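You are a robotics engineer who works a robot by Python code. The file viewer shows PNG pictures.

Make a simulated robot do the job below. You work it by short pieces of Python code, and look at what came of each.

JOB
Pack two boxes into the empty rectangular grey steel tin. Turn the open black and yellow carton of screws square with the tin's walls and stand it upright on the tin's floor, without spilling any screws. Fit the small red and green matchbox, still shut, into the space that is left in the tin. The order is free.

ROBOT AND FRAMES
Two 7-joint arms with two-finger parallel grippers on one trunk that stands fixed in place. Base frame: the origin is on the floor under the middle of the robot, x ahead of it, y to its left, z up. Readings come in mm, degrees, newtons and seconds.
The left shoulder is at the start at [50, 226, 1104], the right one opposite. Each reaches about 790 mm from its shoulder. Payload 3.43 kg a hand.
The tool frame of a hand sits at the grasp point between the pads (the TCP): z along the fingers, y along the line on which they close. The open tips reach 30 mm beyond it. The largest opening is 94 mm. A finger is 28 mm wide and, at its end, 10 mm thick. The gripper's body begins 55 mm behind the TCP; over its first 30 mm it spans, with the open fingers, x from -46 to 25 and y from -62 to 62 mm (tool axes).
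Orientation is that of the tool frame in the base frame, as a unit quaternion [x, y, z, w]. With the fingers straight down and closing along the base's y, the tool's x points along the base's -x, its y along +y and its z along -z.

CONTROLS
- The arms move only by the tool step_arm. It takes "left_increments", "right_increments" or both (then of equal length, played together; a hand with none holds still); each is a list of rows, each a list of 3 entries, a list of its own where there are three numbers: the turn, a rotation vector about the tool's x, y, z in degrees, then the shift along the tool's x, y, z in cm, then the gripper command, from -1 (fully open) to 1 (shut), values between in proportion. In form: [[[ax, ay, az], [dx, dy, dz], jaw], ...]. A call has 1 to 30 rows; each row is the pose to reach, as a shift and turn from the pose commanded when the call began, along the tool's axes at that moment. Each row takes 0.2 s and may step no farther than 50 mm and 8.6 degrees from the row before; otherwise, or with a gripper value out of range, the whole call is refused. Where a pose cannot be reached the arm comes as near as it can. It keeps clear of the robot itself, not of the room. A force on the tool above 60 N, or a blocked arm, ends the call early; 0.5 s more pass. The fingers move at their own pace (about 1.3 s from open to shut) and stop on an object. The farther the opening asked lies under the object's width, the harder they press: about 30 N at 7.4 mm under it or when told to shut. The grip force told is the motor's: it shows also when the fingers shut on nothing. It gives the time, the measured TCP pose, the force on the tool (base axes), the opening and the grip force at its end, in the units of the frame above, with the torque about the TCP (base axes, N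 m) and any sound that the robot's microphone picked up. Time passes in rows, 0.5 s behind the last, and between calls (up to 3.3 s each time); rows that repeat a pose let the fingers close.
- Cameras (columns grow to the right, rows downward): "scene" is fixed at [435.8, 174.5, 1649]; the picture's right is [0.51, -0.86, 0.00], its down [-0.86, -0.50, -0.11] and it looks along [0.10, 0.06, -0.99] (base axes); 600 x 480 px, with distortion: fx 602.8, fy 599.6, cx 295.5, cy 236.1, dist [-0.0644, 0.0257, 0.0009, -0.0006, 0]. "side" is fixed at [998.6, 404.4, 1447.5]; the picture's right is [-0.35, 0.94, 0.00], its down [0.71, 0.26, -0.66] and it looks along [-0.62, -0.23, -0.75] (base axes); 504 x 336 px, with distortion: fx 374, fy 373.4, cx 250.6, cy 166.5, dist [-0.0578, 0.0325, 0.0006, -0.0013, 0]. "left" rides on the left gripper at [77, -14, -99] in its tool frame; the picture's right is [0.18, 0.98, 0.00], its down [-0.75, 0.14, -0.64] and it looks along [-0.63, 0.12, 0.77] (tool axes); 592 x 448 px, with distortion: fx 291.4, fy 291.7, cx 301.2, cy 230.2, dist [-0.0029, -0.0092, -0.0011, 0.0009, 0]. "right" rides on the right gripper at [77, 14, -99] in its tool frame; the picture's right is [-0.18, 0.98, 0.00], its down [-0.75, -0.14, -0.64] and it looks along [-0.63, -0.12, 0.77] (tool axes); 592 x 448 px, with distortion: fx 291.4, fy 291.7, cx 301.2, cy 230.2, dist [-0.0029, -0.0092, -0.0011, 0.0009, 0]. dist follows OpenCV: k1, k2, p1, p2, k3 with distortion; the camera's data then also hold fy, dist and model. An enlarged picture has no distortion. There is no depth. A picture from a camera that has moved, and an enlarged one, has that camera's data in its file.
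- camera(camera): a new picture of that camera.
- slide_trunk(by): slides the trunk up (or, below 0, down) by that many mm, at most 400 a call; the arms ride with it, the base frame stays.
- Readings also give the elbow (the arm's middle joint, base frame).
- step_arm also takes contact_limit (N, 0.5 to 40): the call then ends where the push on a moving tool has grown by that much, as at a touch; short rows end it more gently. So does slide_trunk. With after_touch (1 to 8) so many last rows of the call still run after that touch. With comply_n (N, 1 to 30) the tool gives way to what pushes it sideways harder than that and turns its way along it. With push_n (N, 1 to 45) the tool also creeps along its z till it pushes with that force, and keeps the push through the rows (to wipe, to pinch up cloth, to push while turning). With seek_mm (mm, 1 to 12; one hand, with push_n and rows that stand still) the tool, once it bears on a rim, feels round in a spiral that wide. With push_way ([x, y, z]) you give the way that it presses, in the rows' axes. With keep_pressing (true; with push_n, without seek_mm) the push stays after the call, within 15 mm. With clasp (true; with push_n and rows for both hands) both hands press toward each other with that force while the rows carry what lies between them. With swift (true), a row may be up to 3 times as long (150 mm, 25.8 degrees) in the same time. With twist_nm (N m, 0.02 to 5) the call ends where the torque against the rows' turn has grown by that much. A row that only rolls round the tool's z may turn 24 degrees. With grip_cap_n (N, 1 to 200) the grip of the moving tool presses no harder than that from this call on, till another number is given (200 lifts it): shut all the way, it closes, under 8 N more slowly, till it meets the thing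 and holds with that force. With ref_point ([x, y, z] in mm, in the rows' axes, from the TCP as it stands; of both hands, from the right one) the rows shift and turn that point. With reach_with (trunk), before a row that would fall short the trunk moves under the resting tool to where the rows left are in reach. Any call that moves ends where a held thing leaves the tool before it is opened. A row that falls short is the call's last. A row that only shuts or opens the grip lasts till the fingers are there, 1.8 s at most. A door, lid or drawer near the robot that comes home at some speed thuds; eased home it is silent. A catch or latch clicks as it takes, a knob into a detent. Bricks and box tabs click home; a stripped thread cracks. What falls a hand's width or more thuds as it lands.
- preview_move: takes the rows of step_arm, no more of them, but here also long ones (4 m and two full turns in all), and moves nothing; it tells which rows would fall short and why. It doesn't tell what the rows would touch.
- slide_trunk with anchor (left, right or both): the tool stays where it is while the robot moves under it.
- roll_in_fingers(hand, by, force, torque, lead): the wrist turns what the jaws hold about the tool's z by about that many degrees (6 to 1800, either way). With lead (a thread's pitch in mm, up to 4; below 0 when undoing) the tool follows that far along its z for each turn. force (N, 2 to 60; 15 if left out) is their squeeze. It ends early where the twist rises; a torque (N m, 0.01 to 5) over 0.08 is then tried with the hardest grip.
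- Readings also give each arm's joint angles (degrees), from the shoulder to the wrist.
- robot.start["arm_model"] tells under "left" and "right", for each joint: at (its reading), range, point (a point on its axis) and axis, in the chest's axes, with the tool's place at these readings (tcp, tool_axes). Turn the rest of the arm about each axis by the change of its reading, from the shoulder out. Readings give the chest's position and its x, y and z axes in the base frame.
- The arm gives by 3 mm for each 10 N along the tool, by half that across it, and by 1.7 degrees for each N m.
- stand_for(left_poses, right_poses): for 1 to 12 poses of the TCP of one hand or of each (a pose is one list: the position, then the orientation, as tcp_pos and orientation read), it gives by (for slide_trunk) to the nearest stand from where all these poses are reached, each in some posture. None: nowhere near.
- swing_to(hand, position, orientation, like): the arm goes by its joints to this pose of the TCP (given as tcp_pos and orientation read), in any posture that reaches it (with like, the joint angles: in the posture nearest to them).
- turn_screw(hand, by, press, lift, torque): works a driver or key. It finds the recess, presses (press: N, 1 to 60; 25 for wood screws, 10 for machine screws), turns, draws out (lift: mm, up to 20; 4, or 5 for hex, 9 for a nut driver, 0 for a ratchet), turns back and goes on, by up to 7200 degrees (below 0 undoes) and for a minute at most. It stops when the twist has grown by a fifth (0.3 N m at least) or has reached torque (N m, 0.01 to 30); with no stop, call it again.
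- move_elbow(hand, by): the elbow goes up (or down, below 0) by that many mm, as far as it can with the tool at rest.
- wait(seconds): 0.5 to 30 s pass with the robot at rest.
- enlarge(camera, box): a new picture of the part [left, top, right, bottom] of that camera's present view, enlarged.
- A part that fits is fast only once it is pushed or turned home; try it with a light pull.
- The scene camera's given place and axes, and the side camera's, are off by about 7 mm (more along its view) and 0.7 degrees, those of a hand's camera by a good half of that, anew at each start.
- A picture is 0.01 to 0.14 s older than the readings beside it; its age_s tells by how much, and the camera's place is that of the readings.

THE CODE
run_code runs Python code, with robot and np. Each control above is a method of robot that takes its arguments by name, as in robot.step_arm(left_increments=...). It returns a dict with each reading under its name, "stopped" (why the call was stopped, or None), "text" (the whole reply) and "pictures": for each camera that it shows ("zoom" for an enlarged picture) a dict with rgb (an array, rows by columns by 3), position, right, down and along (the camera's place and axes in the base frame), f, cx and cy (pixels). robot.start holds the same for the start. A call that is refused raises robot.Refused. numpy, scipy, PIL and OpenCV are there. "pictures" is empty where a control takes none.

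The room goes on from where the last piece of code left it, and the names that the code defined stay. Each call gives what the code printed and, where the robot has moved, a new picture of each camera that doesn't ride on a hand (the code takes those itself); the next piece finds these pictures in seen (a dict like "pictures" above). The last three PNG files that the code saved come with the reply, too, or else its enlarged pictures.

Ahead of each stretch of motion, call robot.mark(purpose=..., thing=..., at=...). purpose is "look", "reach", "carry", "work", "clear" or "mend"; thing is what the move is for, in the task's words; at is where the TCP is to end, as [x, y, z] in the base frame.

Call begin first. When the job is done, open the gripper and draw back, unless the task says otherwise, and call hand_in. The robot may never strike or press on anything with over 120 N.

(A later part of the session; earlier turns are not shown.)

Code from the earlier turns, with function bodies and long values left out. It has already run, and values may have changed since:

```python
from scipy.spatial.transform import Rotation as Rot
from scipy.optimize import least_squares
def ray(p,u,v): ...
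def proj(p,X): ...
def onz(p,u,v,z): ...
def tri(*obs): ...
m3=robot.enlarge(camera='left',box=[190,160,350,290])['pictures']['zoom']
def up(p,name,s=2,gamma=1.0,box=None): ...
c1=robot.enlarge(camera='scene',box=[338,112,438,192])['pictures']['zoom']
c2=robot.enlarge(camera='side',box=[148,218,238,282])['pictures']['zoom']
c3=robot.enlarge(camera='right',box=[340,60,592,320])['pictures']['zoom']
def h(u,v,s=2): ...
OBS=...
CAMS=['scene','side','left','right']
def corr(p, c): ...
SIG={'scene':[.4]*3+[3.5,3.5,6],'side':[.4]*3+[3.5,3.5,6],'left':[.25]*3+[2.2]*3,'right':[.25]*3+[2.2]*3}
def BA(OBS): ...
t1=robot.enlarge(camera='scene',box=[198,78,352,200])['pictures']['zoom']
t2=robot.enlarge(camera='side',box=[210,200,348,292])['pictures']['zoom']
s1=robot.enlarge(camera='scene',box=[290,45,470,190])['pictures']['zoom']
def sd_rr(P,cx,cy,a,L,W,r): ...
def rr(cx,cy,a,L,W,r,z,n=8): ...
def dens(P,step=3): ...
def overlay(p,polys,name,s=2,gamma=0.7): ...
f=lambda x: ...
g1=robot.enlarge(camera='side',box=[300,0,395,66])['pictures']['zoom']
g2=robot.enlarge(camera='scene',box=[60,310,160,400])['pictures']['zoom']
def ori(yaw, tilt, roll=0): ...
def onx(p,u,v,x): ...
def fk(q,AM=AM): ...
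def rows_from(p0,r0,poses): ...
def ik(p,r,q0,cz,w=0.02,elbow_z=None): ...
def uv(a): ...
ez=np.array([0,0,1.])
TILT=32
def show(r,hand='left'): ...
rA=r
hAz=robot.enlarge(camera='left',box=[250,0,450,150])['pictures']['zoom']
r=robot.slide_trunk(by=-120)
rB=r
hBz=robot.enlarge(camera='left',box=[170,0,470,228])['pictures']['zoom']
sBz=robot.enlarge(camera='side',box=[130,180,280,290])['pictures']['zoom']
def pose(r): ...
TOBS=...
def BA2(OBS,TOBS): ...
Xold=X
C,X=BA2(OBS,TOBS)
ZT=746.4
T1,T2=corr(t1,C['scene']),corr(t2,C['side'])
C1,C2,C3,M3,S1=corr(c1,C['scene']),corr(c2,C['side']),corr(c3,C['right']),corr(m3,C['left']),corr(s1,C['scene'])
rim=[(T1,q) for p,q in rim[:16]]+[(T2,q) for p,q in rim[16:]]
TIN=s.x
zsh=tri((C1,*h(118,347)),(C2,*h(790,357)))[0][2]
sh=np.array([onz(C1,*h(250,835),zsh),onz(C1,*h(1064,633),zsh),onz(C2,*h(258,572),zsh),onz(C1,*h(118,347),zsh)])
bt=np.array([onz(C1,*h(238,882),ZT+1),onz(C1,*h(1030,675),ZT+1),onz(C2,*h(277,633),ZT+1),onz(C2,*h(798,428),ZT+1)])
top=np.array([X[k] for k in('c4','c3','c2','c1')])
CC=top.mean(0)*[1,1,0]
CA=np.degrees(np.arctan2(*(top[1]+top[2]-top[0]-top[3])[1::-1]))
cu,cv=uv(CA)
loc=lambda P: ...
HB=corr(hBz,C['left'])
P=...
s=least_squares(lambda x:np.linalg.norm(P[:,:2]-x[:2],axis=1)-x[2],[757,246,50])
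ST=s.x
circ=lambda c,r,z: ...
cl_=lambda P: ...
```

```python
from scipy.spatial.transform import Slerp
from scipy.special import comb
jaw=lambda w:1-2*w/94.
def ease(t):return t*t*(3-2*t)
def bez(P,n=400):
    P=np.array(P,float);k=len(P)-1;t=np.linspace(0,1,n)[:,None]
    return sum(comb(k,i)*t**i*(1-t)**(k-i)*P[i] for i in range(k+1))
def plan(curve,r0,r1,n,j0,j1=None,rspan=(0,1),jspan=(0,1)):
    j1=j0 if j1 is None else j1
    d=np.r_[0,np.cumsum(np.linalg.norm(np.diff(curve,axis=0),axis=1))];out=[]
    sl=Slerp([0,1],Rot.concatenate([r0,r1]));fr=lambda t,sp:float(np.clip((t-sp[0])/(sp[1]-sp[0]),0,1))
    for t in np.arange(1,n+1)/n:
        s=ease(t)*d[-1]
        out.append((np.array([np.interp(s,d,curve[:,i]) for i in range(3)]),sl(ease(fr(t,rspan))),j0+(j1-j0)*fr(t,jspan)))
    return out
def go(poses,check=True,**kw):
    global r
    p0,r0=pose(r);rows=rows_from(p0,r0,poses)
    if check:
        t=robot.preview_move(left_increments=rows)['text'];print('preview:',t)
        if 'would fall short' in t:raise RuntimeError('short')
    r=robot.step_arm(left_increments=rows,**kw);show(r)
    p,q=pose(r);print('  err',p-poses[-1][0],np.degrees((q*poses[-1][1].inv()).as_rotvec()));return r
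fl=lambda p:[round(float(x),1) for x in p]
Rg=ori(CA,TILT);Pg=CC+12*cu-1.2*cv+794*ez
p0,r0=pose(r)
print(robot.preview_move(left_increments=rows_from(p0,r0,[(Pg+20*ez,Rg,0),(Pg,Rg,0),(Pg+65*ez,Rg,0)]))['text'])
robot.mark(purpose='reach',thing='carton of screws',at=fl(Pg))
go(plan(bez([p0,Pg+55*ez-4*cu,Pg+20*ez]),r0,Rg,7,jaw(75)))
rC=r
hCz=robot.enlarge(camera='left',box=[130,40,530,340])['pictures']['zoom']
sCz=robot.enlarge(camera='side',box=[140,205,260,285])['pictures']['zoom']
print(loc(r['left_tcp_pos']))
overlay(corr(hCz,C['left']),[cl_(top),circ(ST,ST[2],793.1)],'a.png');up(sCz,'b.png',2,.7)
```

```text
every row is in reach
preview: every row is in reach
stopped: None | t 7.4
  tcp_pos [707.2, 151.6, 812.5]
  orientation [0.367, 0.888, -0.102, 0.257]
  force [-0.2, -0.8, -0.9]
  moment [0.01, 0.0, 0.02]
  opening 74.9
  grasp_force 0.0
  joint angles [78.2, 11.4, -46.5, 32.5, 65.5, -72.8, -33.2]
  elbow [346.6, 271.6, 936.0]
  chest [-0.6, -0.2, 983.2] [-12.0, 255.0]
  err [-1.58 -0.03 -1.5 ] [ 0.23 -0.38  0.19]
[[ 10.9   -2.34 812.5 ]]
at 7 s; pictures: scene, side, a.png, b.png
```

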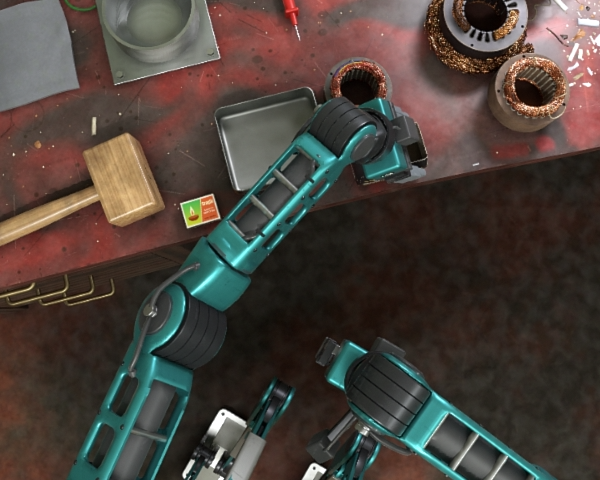

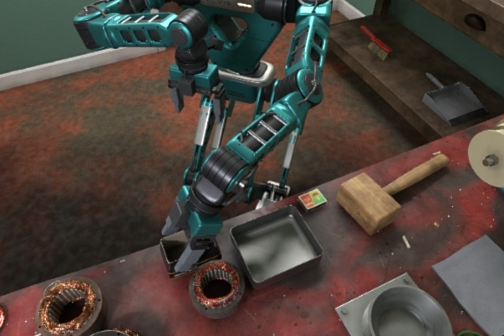

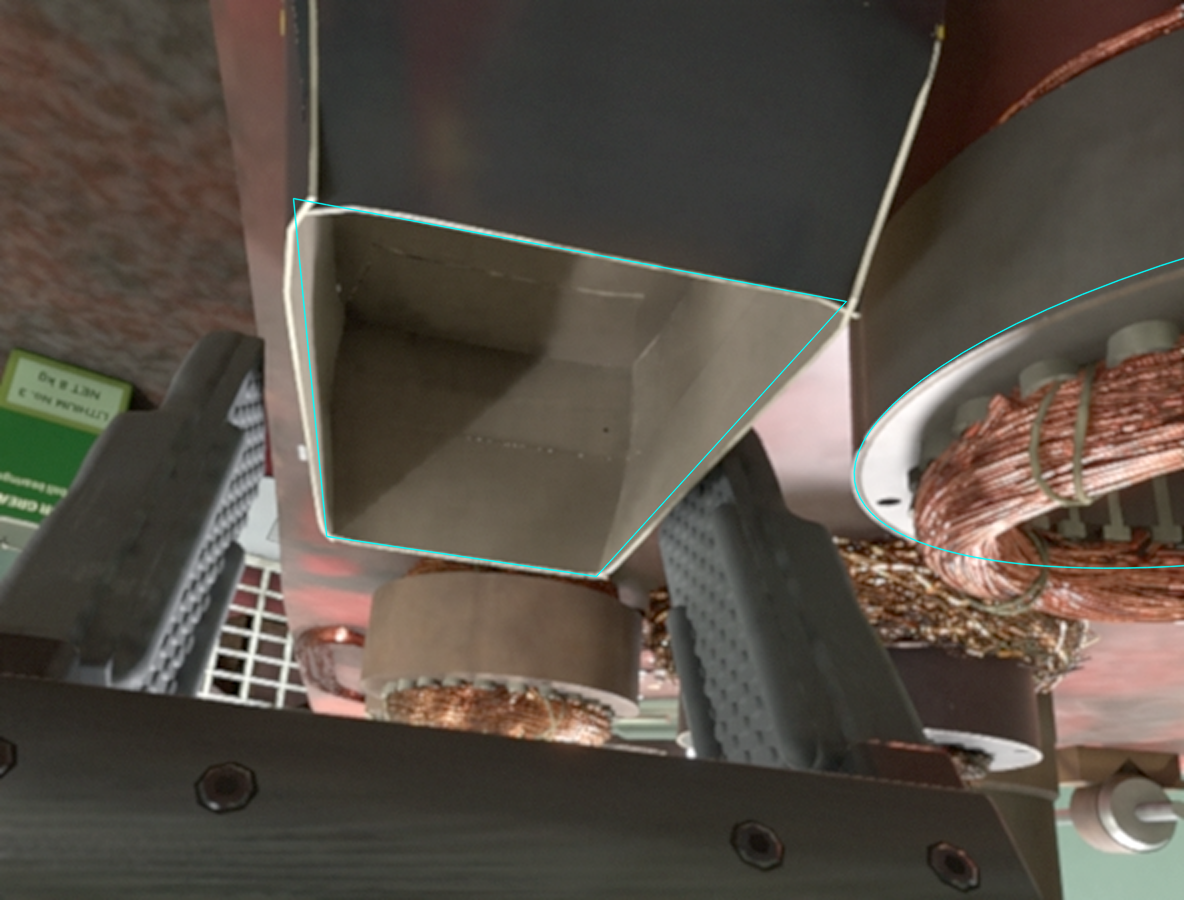

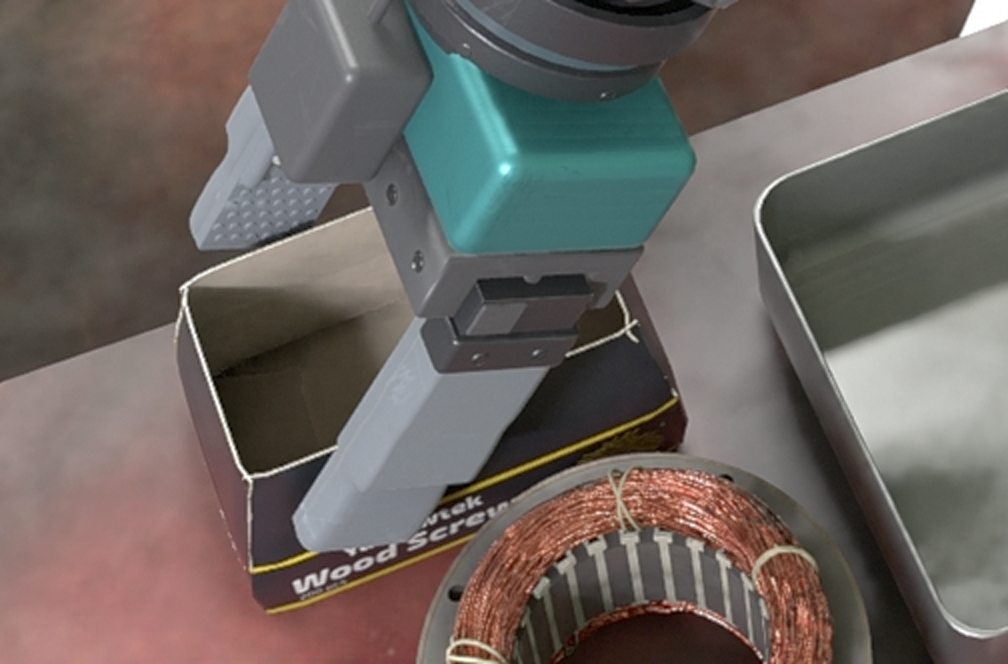

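```python
e=robot.enlarge(camera='left',box=[130,40,530,340]);hDz=e['pictures']['zoom'];print(e.keys())
print(hCz['position'],hDz['position'],hCz['along'],hDz['along'])
def basis(p):
    B=np.stack([p['right'],p['down'],p['along']],1);U,_,Vt=np.linalg.svd(B);return Rot.from_matrix(U@Vt)
for p,rr_ in((m3,robot.start),(hAz,rA),(hBz,rB),(hCz,rC),(hDz,rC)):
    P,Rr=pose(rr_);print(Rr.inv().apply(p['position']-P),np.degrees((Rr.inv()*basis(p)).as_rotvec()))
overlay(corr(hDz,C['left']),[cl_(top),circ(ST,ST[2],793.1)],'a.png')
```

```text
dict_keys(['stopped', 'text', '1.47 times; it has an f, cx and cy of its own', 'pictures'])
[613.4 223.6 854.4] [613.4 223.6 854.4] [ 0.75 -0.58 -0.31] [ 0.75 -0.58 -0.31]
[ 78.5 -16.  -97.7] [-33.22 -27.61  75.92]
[ 76.71 -16.55 -98.01] [-33.3  -27.56  75.88]
[ 77.82 -15.94 -99.51] [-33.24 -27.54  75.88]
[ 77.03 -14.66 -97.93] [-33.14 -27.55  75.69]
[ 77.03 -14.66 -97.93] [-33.14 -27.55  75.69]
at 7 s; pictures: a.png
```

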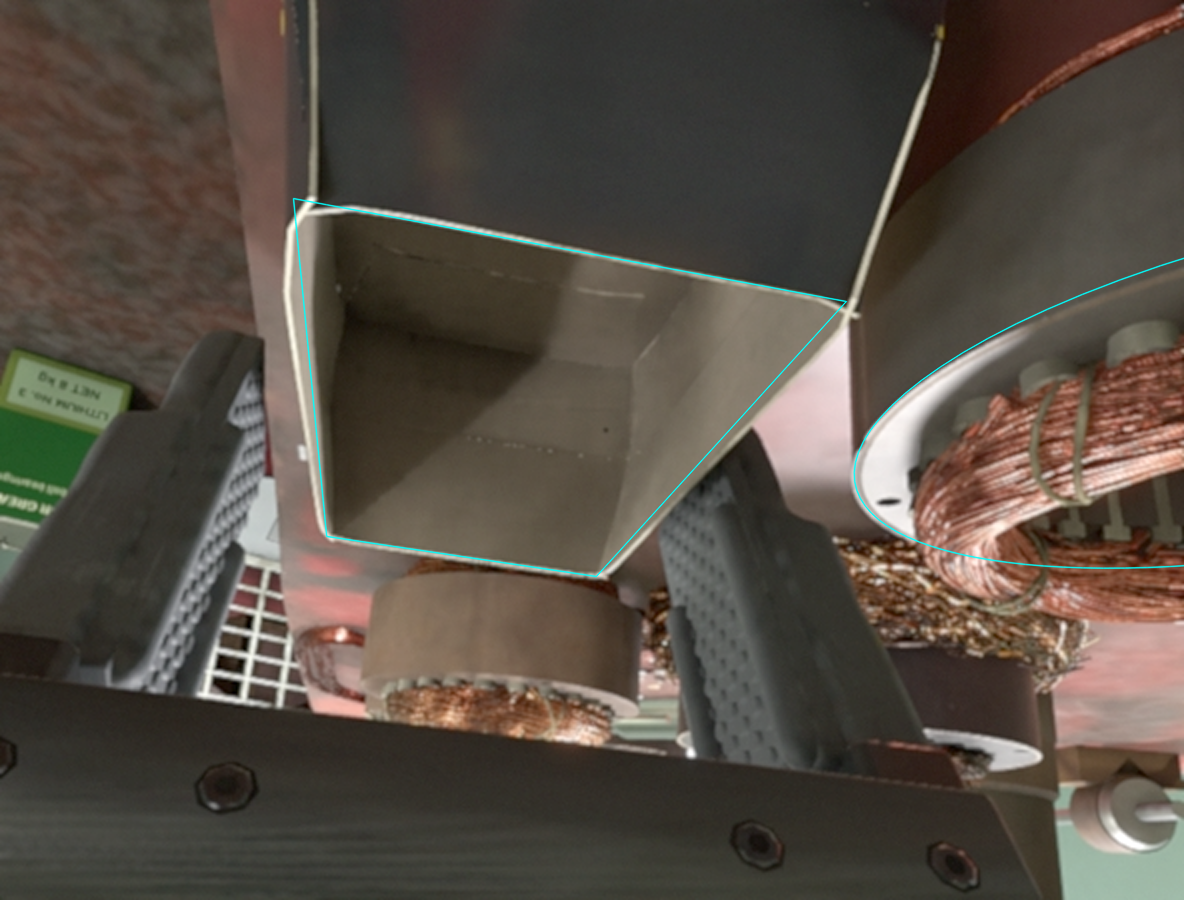

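```python
CAMOFF=np.array([77.5,-15.8,-98.3])
HD=corr(hDz,C['left'])
pp={'c4':(305,210),'c1':(851,313),'c2':(603,577),'c3':(329,537),'h1':(889,502)}
def fpn(d):
    q=dict(HD);q['position']=HD['position']+d
    return np.concatenate([proj(q,X[k])[0]-h(*v) for k,v in pp.items()])
s=least_squares(fpn,np.zeros(3));print(s.x,s.fun)
P,Rr=pose(rC);Pe=hDz['position']+s.x-Rr.apply(CAMOFF);print('TCP from picture',loc(Pe),'reading',loc(P))
q=dict(HD);q['position']=HD['position']+s.x
print('tip px',(proj(q,Pe+Rr.apply([12.7,-38.8,30.2]))+.5)*2-.5)
for n,px in (('far step',(823,524)),('far up',(922,740)),('near step',(118,411))):
    o,d=ray(q,*h(*px));o=Rr.inv().apply(o-Pe);d=Rr.inv().apply(d);print(n,o+d*(13-o[0])/d[0])
SC=corr(sCz,C['side']);print('side tip px',(proj(SC,Pe+Rr.apply([-12.7,-38.8,30.2]))+.5)*2-.5,'seen (200,250)')
```

```text
[-1.54 -0.03 -0.1 ] [ 0.35 -0.26 -0.34 -1.42 -1.64  0.9   1.53  1.05 -0.01  1.21]
TCP from picture [[ 10.42  -2.31 812.34]] reading [[ 10.9   -2.34 812.5 ]]
tip px [[264.92 340.08]]
far step [13.   52.22  2.46]
far up [ 13.    51.73 -39.83]
near step [ 13.   -52.55   1.04]
side tip px [[210.85 245.96]] seen (200,250)
at 7 s; pictures: none, as the robot has not moved
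```

```python
p0,r0=pose(r)
go(plan(bez([p0,Pg+13*ez,Pg+9*ez,Pg]),r0,Rg,5,jaw(75)),contact_limit=5)
print(loc(r['left_tcp_pos']))
if r['stopped'] is None:
    r=robot.step_arm(left_increments=[[[0,0,0],[0,0,0],1.0]],grip_cap_n=14);show(r)
rE=r
hEz=robot.enlarge(camera='left',box=[130,60,530,360])['pictures']['zoom']
sEz=robot.enlarge(camera='side',box=[140,205,260,285])['pictures']['zoom']
overlay(corr(hEz,C['left']),[cl_(top),circ(ST,ST[2],793.1)],'a.png');overlay(corr(sEz,C['side']),[cl_(top),circ(ST,ST[2],793.1)],'b.png')
```

```text
preview: every row is in reach
stopped: None | t 8.7
  tcp_pos [709.7, 152.2, 795.6]
  orientation [0.366, 0.889, -0.106, 0.254]
  force [-0.4, -0.1, -0.6]
  moment [0.04, -0.02, 0.0]
  opening 74.9
  grasp_force 0.0
  joint angles [78.0, 9.8, -46.0, 27.7, 65.8, -70.8, -36.2]
  elbow [345.4, 261.2, 933.1]
  chest [-0.6, -0.3, 983.2] [-12.0, 255.0]
  err [0.92 0.57 1.6 ] [-0.07  0.14  0.18]
[[ 12.24  -0.14 795.6 ]]
stopped: None | t 9.5
  tcp_pos [709.6, 152.1, 795.6]
  orientation [0.366, 0.889, -0.106, 0.254]
  force [0.4, -1.1, -0.5]
  moment [0.01, 0.0, 0.0]
  opening 71.9
  grasp_force 12.3
  joint angles [78.0, 9.8, -46.0, 27.8, 65.8, -70.8, -36.2]
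  elbow [345.4, 261.2, 933.1]
  chest [-0.6, -0.3, 983.2] [-12.0, 255.0]
at 10 s; pictures: scene, side, a.png, b.png
```

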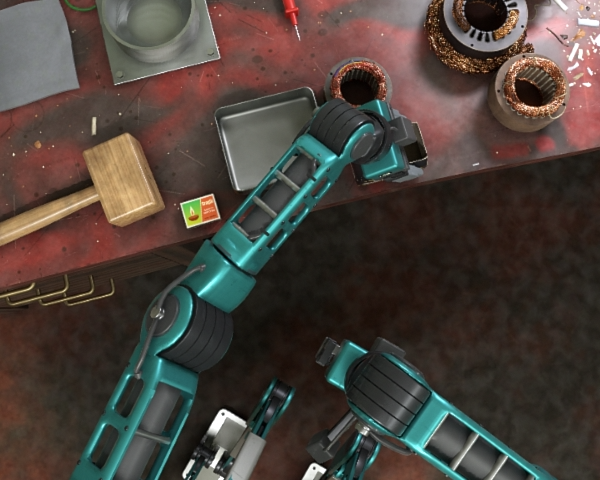

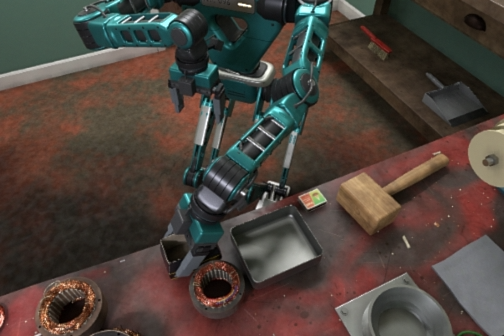

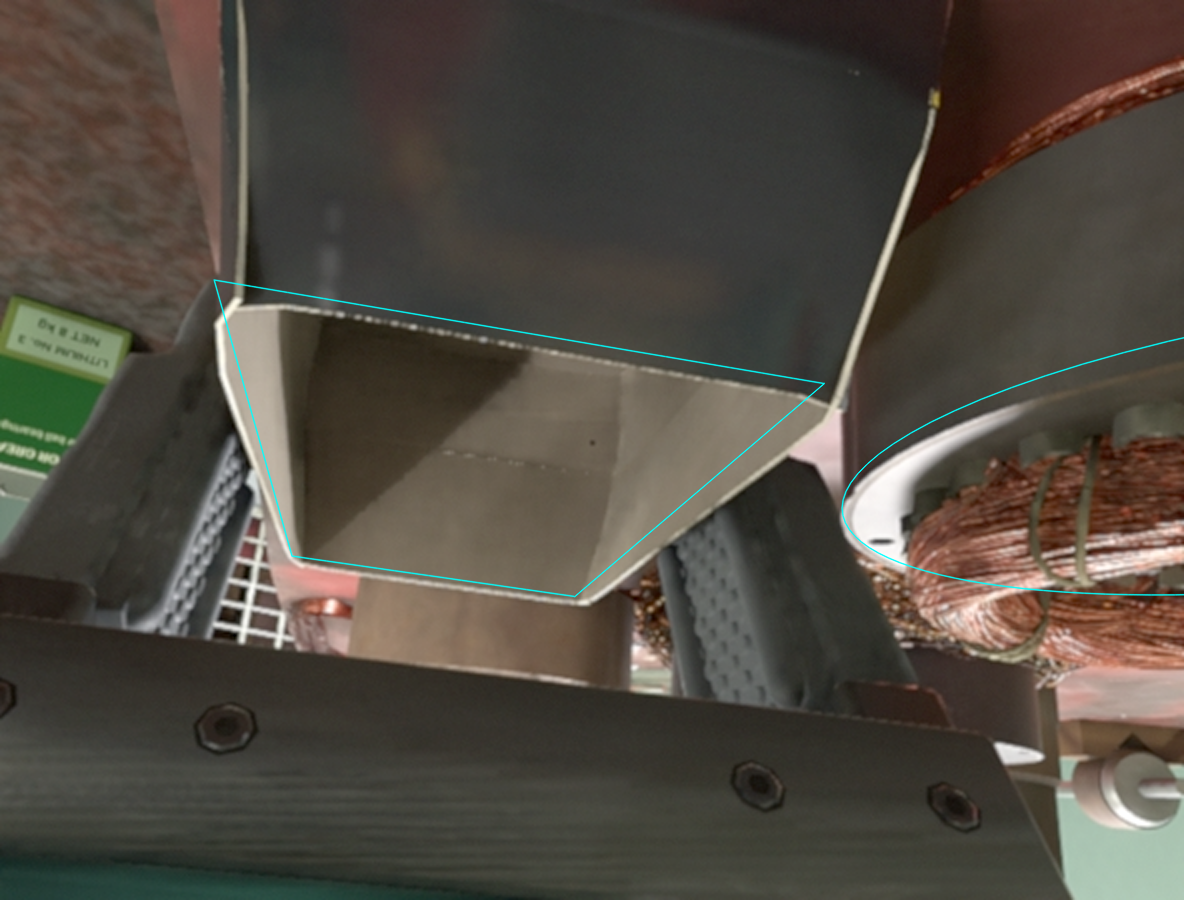

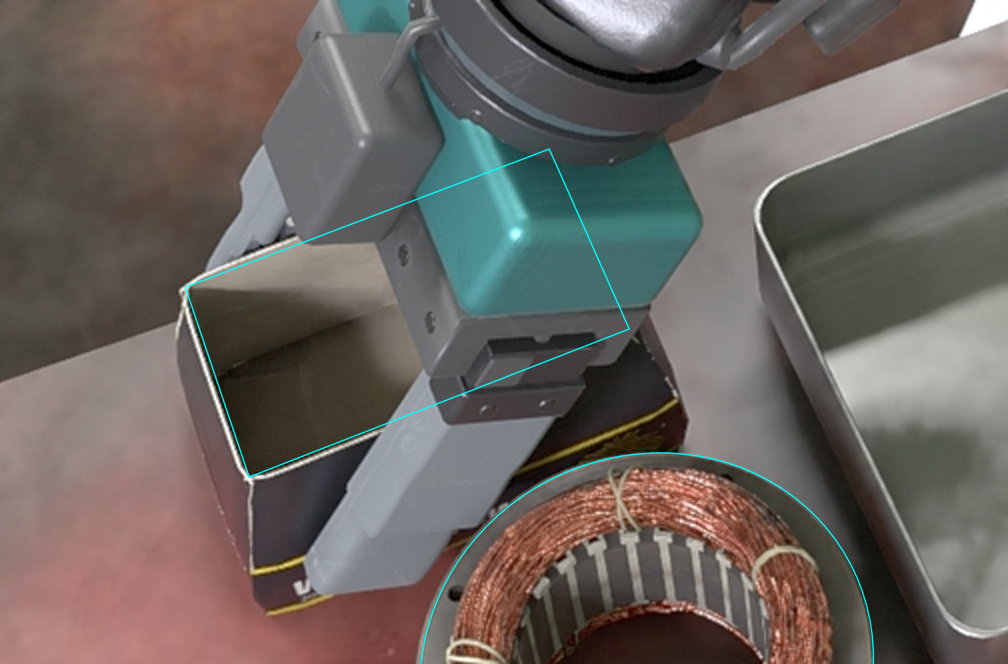

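```python
tu,tv=uv(TIN[2]);TC=np.array([TIN[0],TIN[1],0])
tloc=lambda P:(np.atleast_2d(P)-TC)@np.stack([tu,tv,ez],1)
Pd=TC+19*tu+12.2*tv+796.5*ez;Rd=ori(TIN[2]+90,TILT)
robot.mark(purpose='carry',thing='carton of screws',at=fl(Pd))
p0,r0=pose(r)
go(plan(bez([p0,p0+50*ez-2*cv,p0+78*ez-6*cv-14*cu]),r0,Rg,7,1.0))
rF=r
hFz=robot.enlarge(camera='left',box=[130,60,530,360])['pictures']['zoom']
sFz=robot.enlarge(camera='side',box=[125,175,275,275])['pictures']['zoom']
PE,RE=pose(rE);inh=lambda P:RE.inv().apply(P-PE)
def held(P,rr_):
    a,b=pose(rr_);return a+b.apply(inh(P))
overlay(corr(hFz,C['left']),[cl_(held(top,r))],'a.png');overlay(corr(sFz,C['side']),[cl_(held(top,r)),cl_(held(bt,r))],'b.png')
```

```text
preview: every row is in reach
stopped: None | t 11.4
  tcp_pos [697.5, 158.8, 871.8]
  orientation [0.369, 0.888, -0.109, 0.254]
  force [-1.6, 1.1, -3.6]
  moment [-0.07, -0.03, 0.03]
  opening 71.9
  grasp_force 11.4
  joint angles [81.7, 13.9, -44.6, 38.1, 65.4, -80.3, -29.7]
  elbow [345.9, 285.0, 955.7]
  chest [-0.4, -0.2, 983.2] [-12.0, 255.0]
  err [ 2.04  1.05 -1.8 ] [-0.3   0.2  -0.25]
at 11 s; pictures: scene, side, a.png, b.png
```

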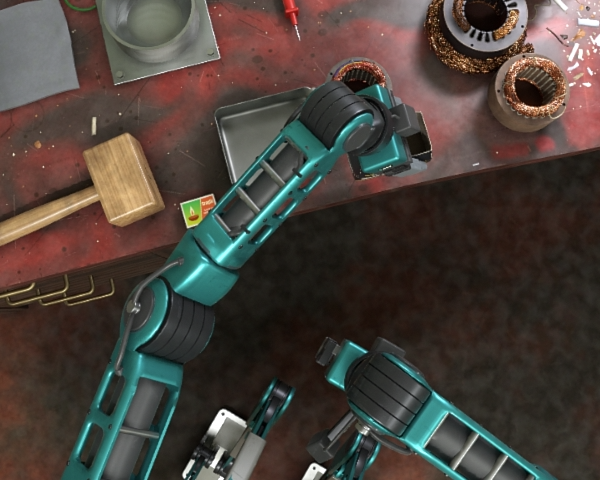

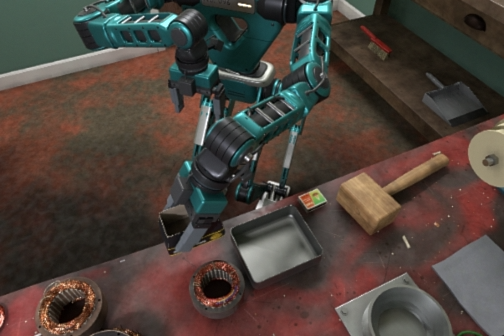

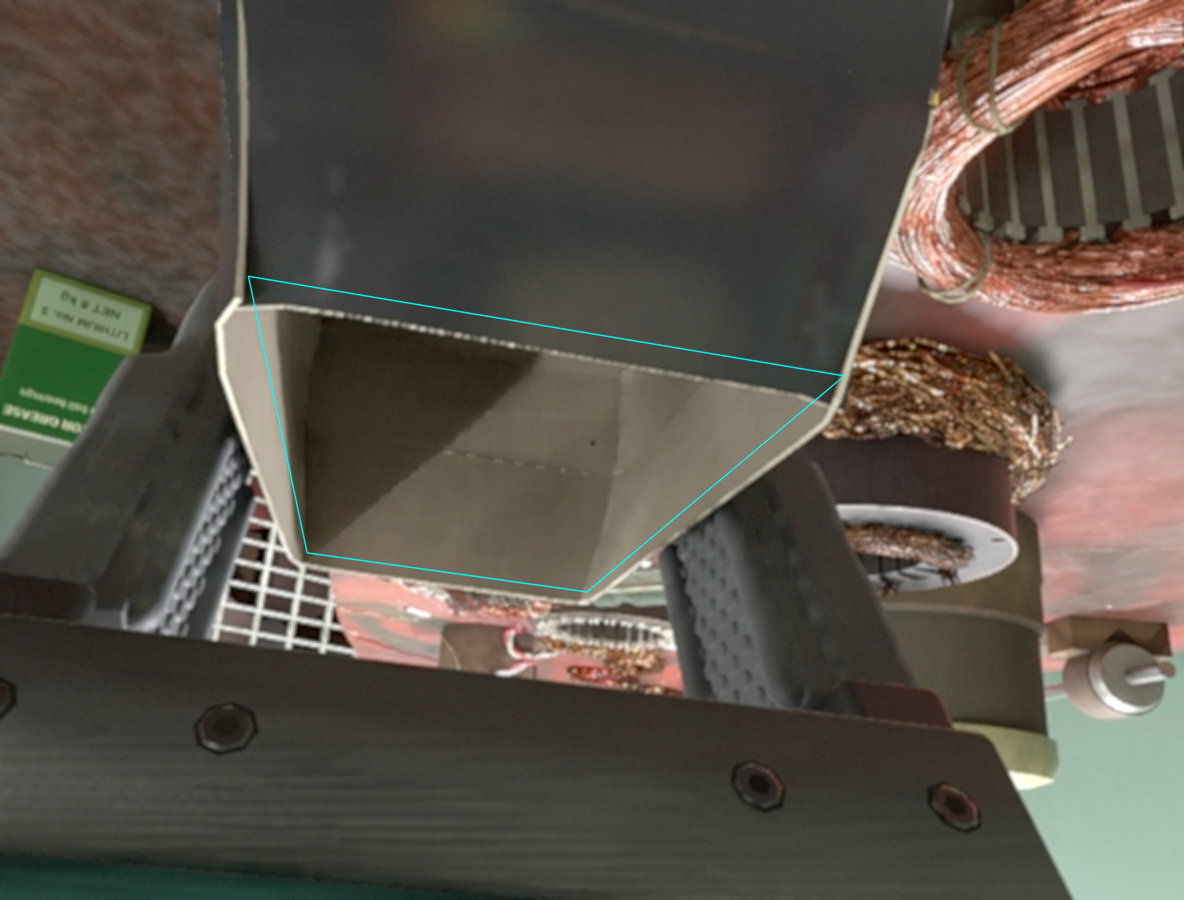

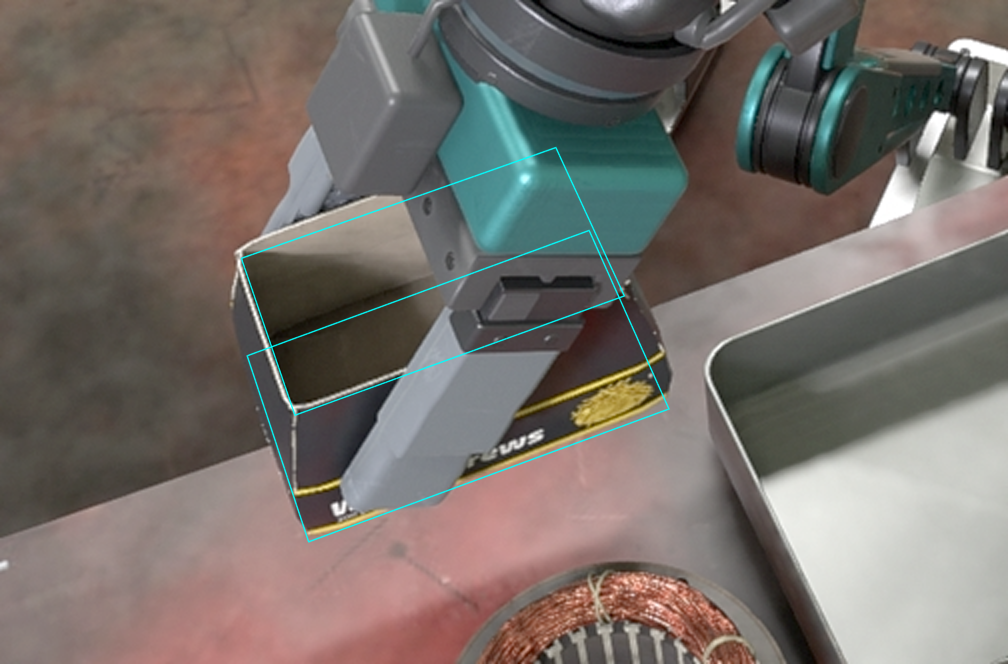

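```python
p0,r0=pose(r)
Ph=Pd+52*ez
go(plan(bez([p0,Pd+80*ez+30*tu,Pd+78*ez,Ph]),r0,Rd,18,1.0))
rG=r;print(tloc(r['left_tcp_pos']))
hG=robot.camera(camera='left')['pictures']['left']
sGz=robot.enlarge(camera='side',box=[205,190,345,292])['pictures']['zoom']
cGz=robot.enlarge(camera='scene',box=[198,70,362,200])['pictures']['zoom']
overlay(corr(hG,C['left']),[cl_(held(top,r)),rr(*TIN)[:17]],'a.png');overlay(corr(sGz,C['side']),[cl_(held(top,r)),cl_(held(bt,r)),rr(*TIN)],'b.png');overlay(corr(cGz,C['scene']),[cl_(held(top,r)),cl_(held(bt,r)),rr(*TIN)],'c.png')
print(tloc(held(bt,r)))
```

```text
preview: every row is in reach
stopped: None | t 15.5
  tcp_pos [650.4, 311.3, 849.2]
  orientation [-0.37, 0.888, 0.108, 0.252]
  force [0.8, 0.0, -2.6]
  moment [0.01, -0.01, 0.0]
  opening 71.9
  grasp_force 11.7
  joint angles [74.1, 26.7, -51.4, 63.1, 31.1, -97.8, 64.3]
  elbow [321.8, 349.5, 922.3]
  chest [0.9, -0.3, 985.3] [-12.0, 255.0]
  err [-0.89 -1.73  0.7 ] [0.08 0.35 0.17]
[[ 19.59  10.34 849.2 ]]
[[ 52.12 -55.62 800.9 ]
 [ 51.42  51.14 800.65]
 [-13.61  51.17 801.16]
 [-15.27 -55.32 801.43]]
at 15 s; pictures: scene, side, a.png, b.png, c.png
```

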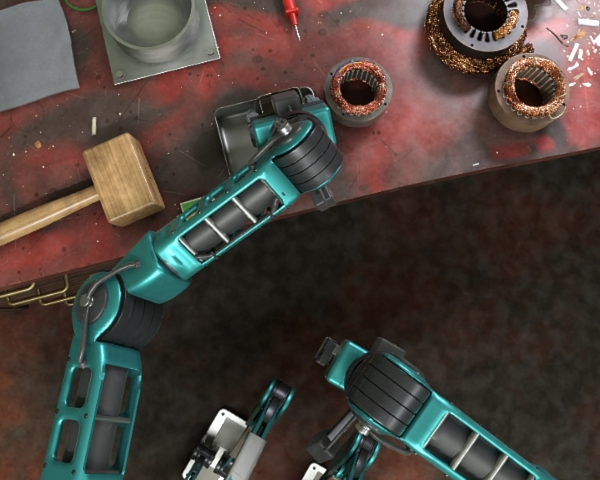

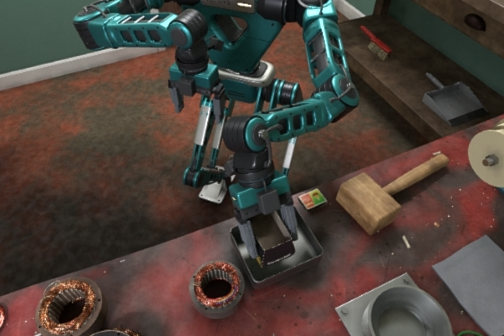

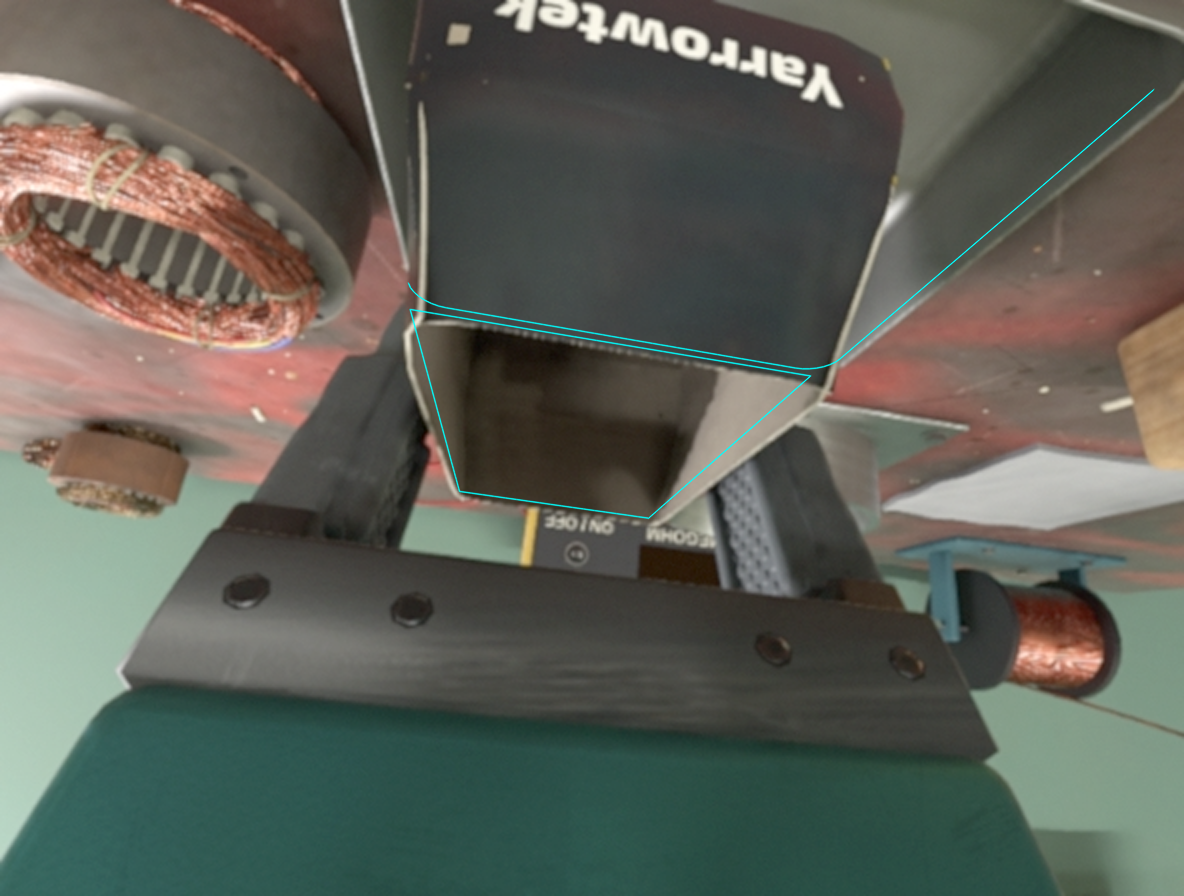

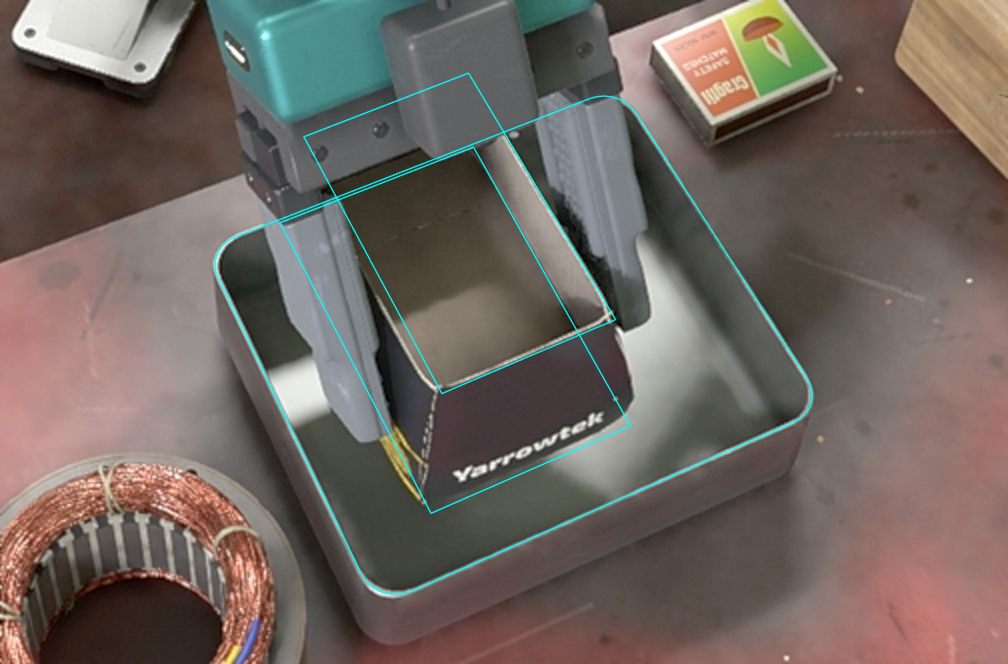

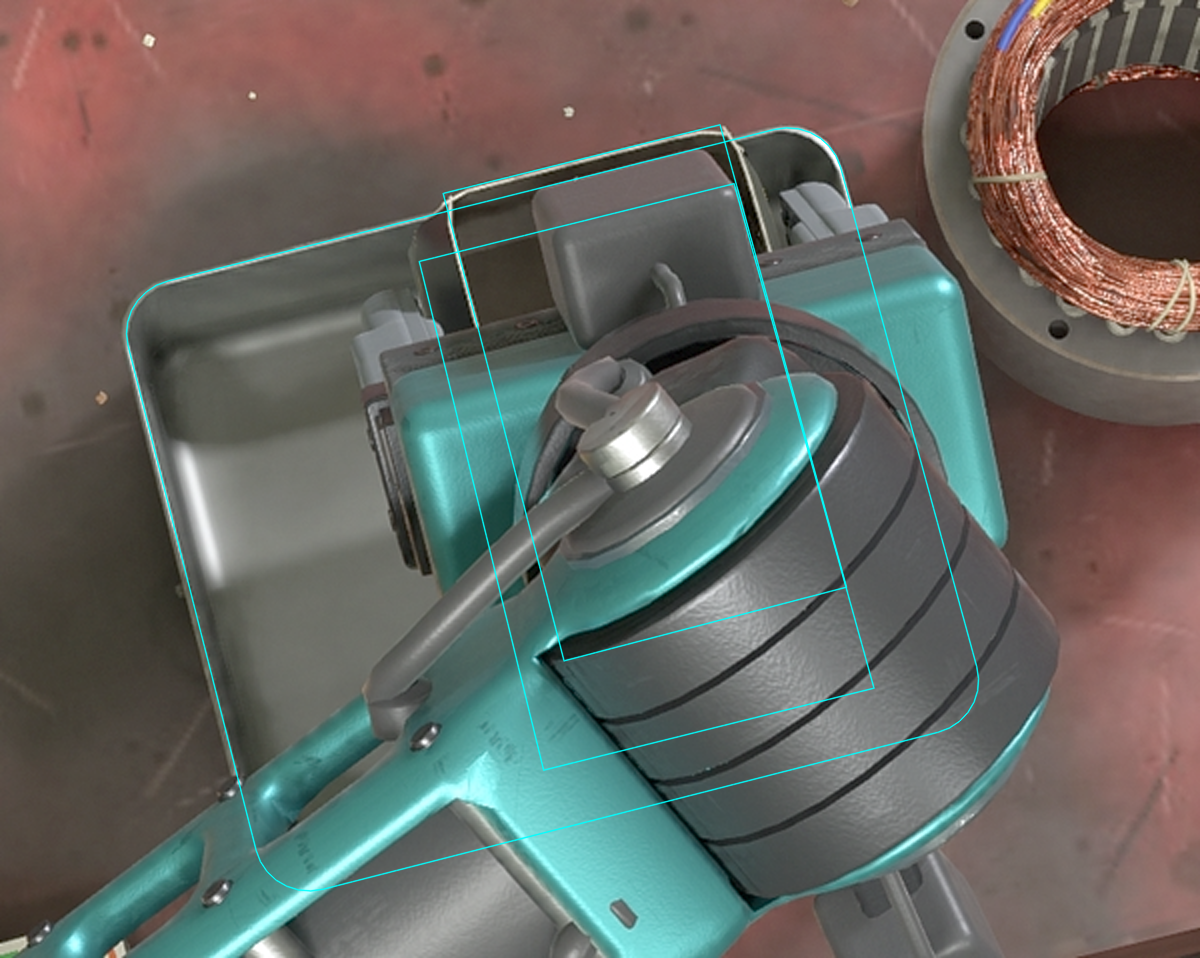

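```python
SG,CG=corr(sGz,C['side']),corr(cGz,C['scene'])
a=tri((CG,*h(451,198)),(SG,*h(611,313)));b=tri((CG,*h(725,130)),(SG,*h(439,388)))
print(tloc(a[0]),a[1],tloc(b[0]),b[1]);print(tloc(held(top,r)))
```

```text
[[ -6.53  42.39 857.45]] [0.3, 0.3] [[ 46.53  42.68 856.32]] [0.3, 0.3]
[[ 46.45 -47.68 855.82]
 [ 46.16  44.12 855.65]
 [ -7.44  44.05 856.11]
 [ -7.75 -48.03 855.75]]
at 15 s; pictures: none, as the robot has not moved
```

```python
p0,r0=pose(r)
p1=p0+3.1*tv-1.0*tu
go(plan(bez([p0,p1-6*ez,p1-12*ez,p1-20*ez,p1-56*ez]),r0,Rd,12,1.0),contact_limit=4.5)
print(tloc(r['left_tcp_pos']));print(r['text'][:300])
sHz=robot.enlarge(camera='side',box=[205,190,345,292])['pictures']['zoom']
cHz=robot.enlarge(camera='scene',box=[198,70,362,200])['pictures']['zoom']
hH=robot.camera(camera='left')['pictures']['left']
up(hH,'a.png',2,.7);overlay(corr(sHz,C['side']),[cl_(held(top,r)),rr(*TIN)],'b.png');overlay(corr(cHz,C['scene']),[cl_(held(top,r)),rr(*TIN)],'c.png')
```

```text
preview: every row is in reach
stopped: stopped in row 12 (left hand): the force on the tool changed by as much as was asked; the commanded pose now lies on the row's line, as far along as the tool got | t 18.7
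  tcp_pos [651.3, 315.0, 799.5]
  orientation [-0.369, 0.886, 0.107, 0.258]
  force [0.0, 0.4, -2.4]
  moment [0.0, -0.05, 0.03]
  opening 71.9
  grasp_force 12.0
  joint angles [68.7, 27.1, -51.5, 63.2, 29.2, -92.5, 66.0]
  elbow [313.5, 350.7, 896.3]
  chest [0.8, -0.4, 985.2] [-12.0, 255.0]
  err [-0.58  0.8   6.3 ] [ 0.29 -0.35  0.05]
[[ 17.62  13.6  799.5 ]]
time: 18.7
left_tcp_pos: [651.3, 315.0, 799.5]
left_orientation: [-0.369, 0.886, 0.107, 0.258]
left_force: [0.0, 0.4, -2.4]
left_moment: [0.0, -0.05, 0.03]
left_opening: 71.9
left_grasp_force: 12.0
left_joint angles: [68.7, 27.1, -51.5, 63.2, 29.2, -92.5, 66.0]
left_elbow: [313.5, 350.7, 896.3]
righ
at 19 s; pictures: scene, side, a.png, b.png, c.png
```

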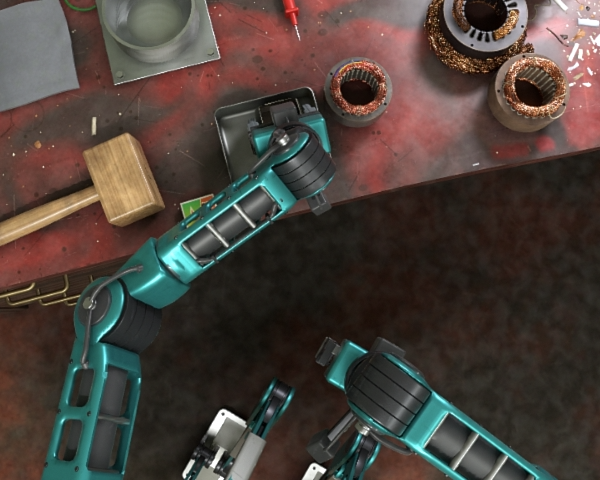

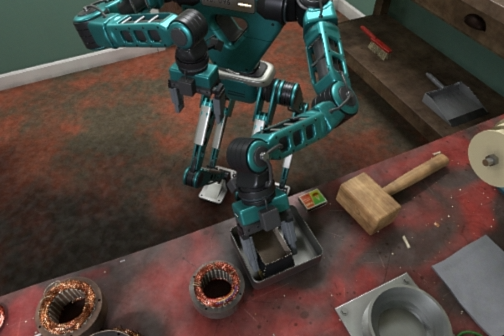

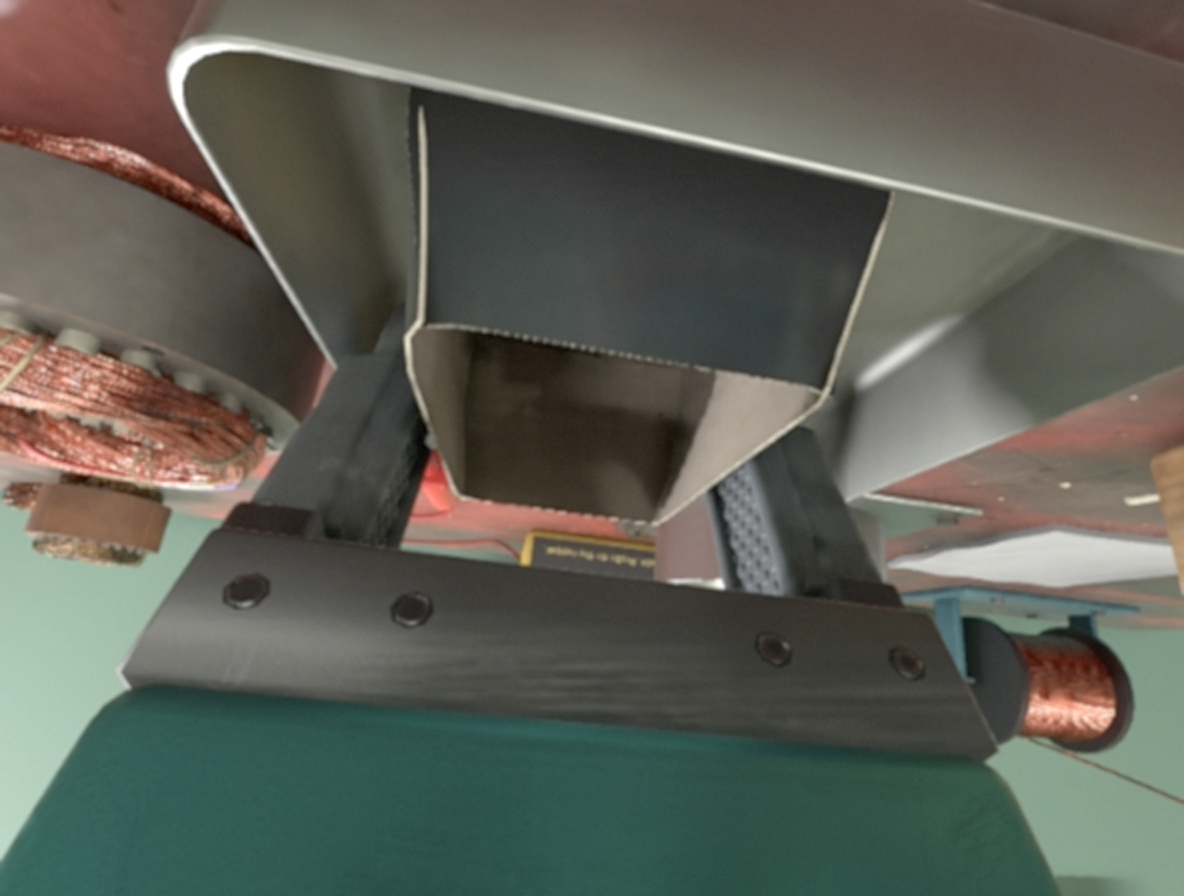

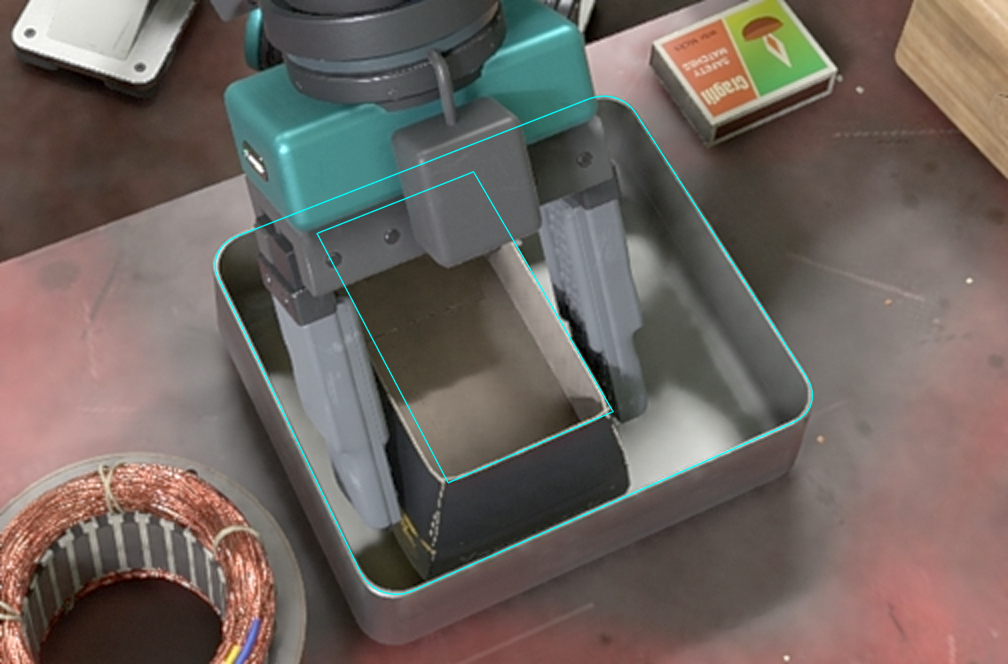

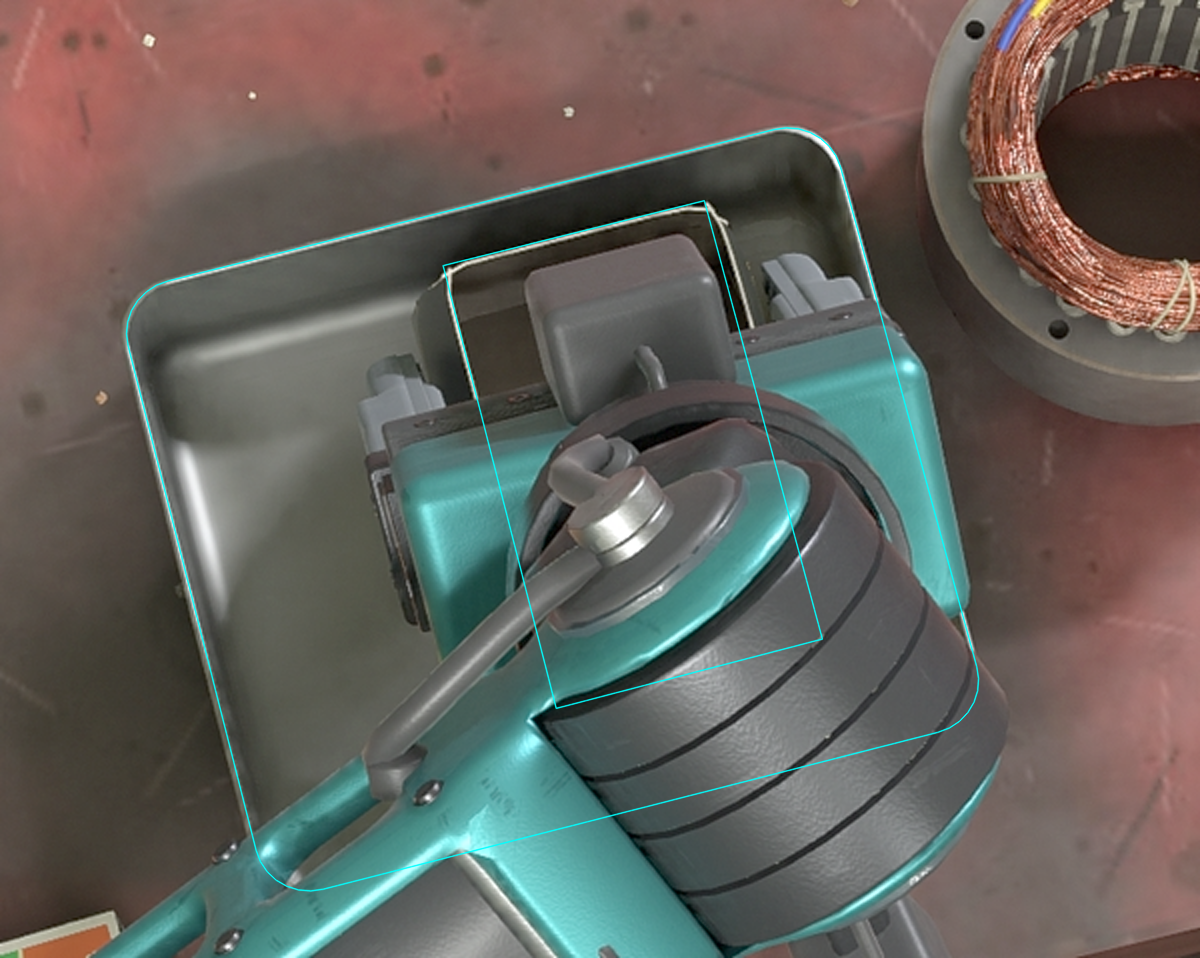

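```python
SH,CH=corr(sHz,C['side']),corr(cHz,C['scene'])
a=tri((CH,*h(448,271)),(SH,*h(607,410)));b=tri((CH,*h(709,207)),(SH,*h(443,481)))
print(tloc(a[0]),a[1],tloc(b[0]),b[1]);print(tloc(held(top,r)))
for rr_ in (rA,rB,rC,rE,rF,rG,r):
    print(fk(rr_['left_joint angles'])[0]+rr_['chest position'],rr_['left_tcp_pos'])
mb=np.array([X[k] for k in('mD','mC','mB','mA')]);MC=mb.mean(0)*[1,1,0];MA=np.degrees(np.arctan2(*(mb[1]+mb[2]-mb[0]-mb[3])[1::-1]));mu,mv=uv(MA)
mloc=lambda P:(np.atleast_2d(P)-MC)@np.stack([mu,mv,ez],1)
print(MC,MA,mloc(mb))
k1=robot.enlarge(camera='scene',box=[70,120,240,256])['pictures']['zoom']
k2=robot.enlarge(camera='side',box=[290,160,410,240])['pictures']['zoom']
up(k1,'a.png',2,.8);up(k2,'b.png',2,.8)
```

```text
[[ -8.47  46.03 805.91]] [0.2, 0.2] [[ 44.99  45.94 805.54]] [0.0, 0.0]
[[ 44.32 -44.55 805.64]
 [ 44.22  47.25 806.49]
 [ -9.38  47.29 806.62]
 [ -9.88 -44.78 805.23]]
[682.18 166.28 999.78] [683.2, 167.7, 1001.0]
[682.4  166.99 880.96] [682.8, 167.2, 880.4]
[706.8  151.67 813.33] [707.2, 151.6, 812.5]
[709.97 152.76 795.92] [709.6, 152.1, 795.6]
[696.27 158.69 871.68] [697.5, 158.8, 871.8]
[650.5  311.03 850.41] [650.4, 311.3, 849.2]
[651.98 313.22 800.79] [651.3, 315.0, 799.5]
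[483.7  358.69   0.  ] -42.60987831662525 [[-26.05 -19.62 759.67]
 [ 25.84 -19.56 760.51]
 [ 25.71  19.56 760.06]
 [-25.5   19.62 760.79]]
at 19 s; pictures: a.png, b.png
```

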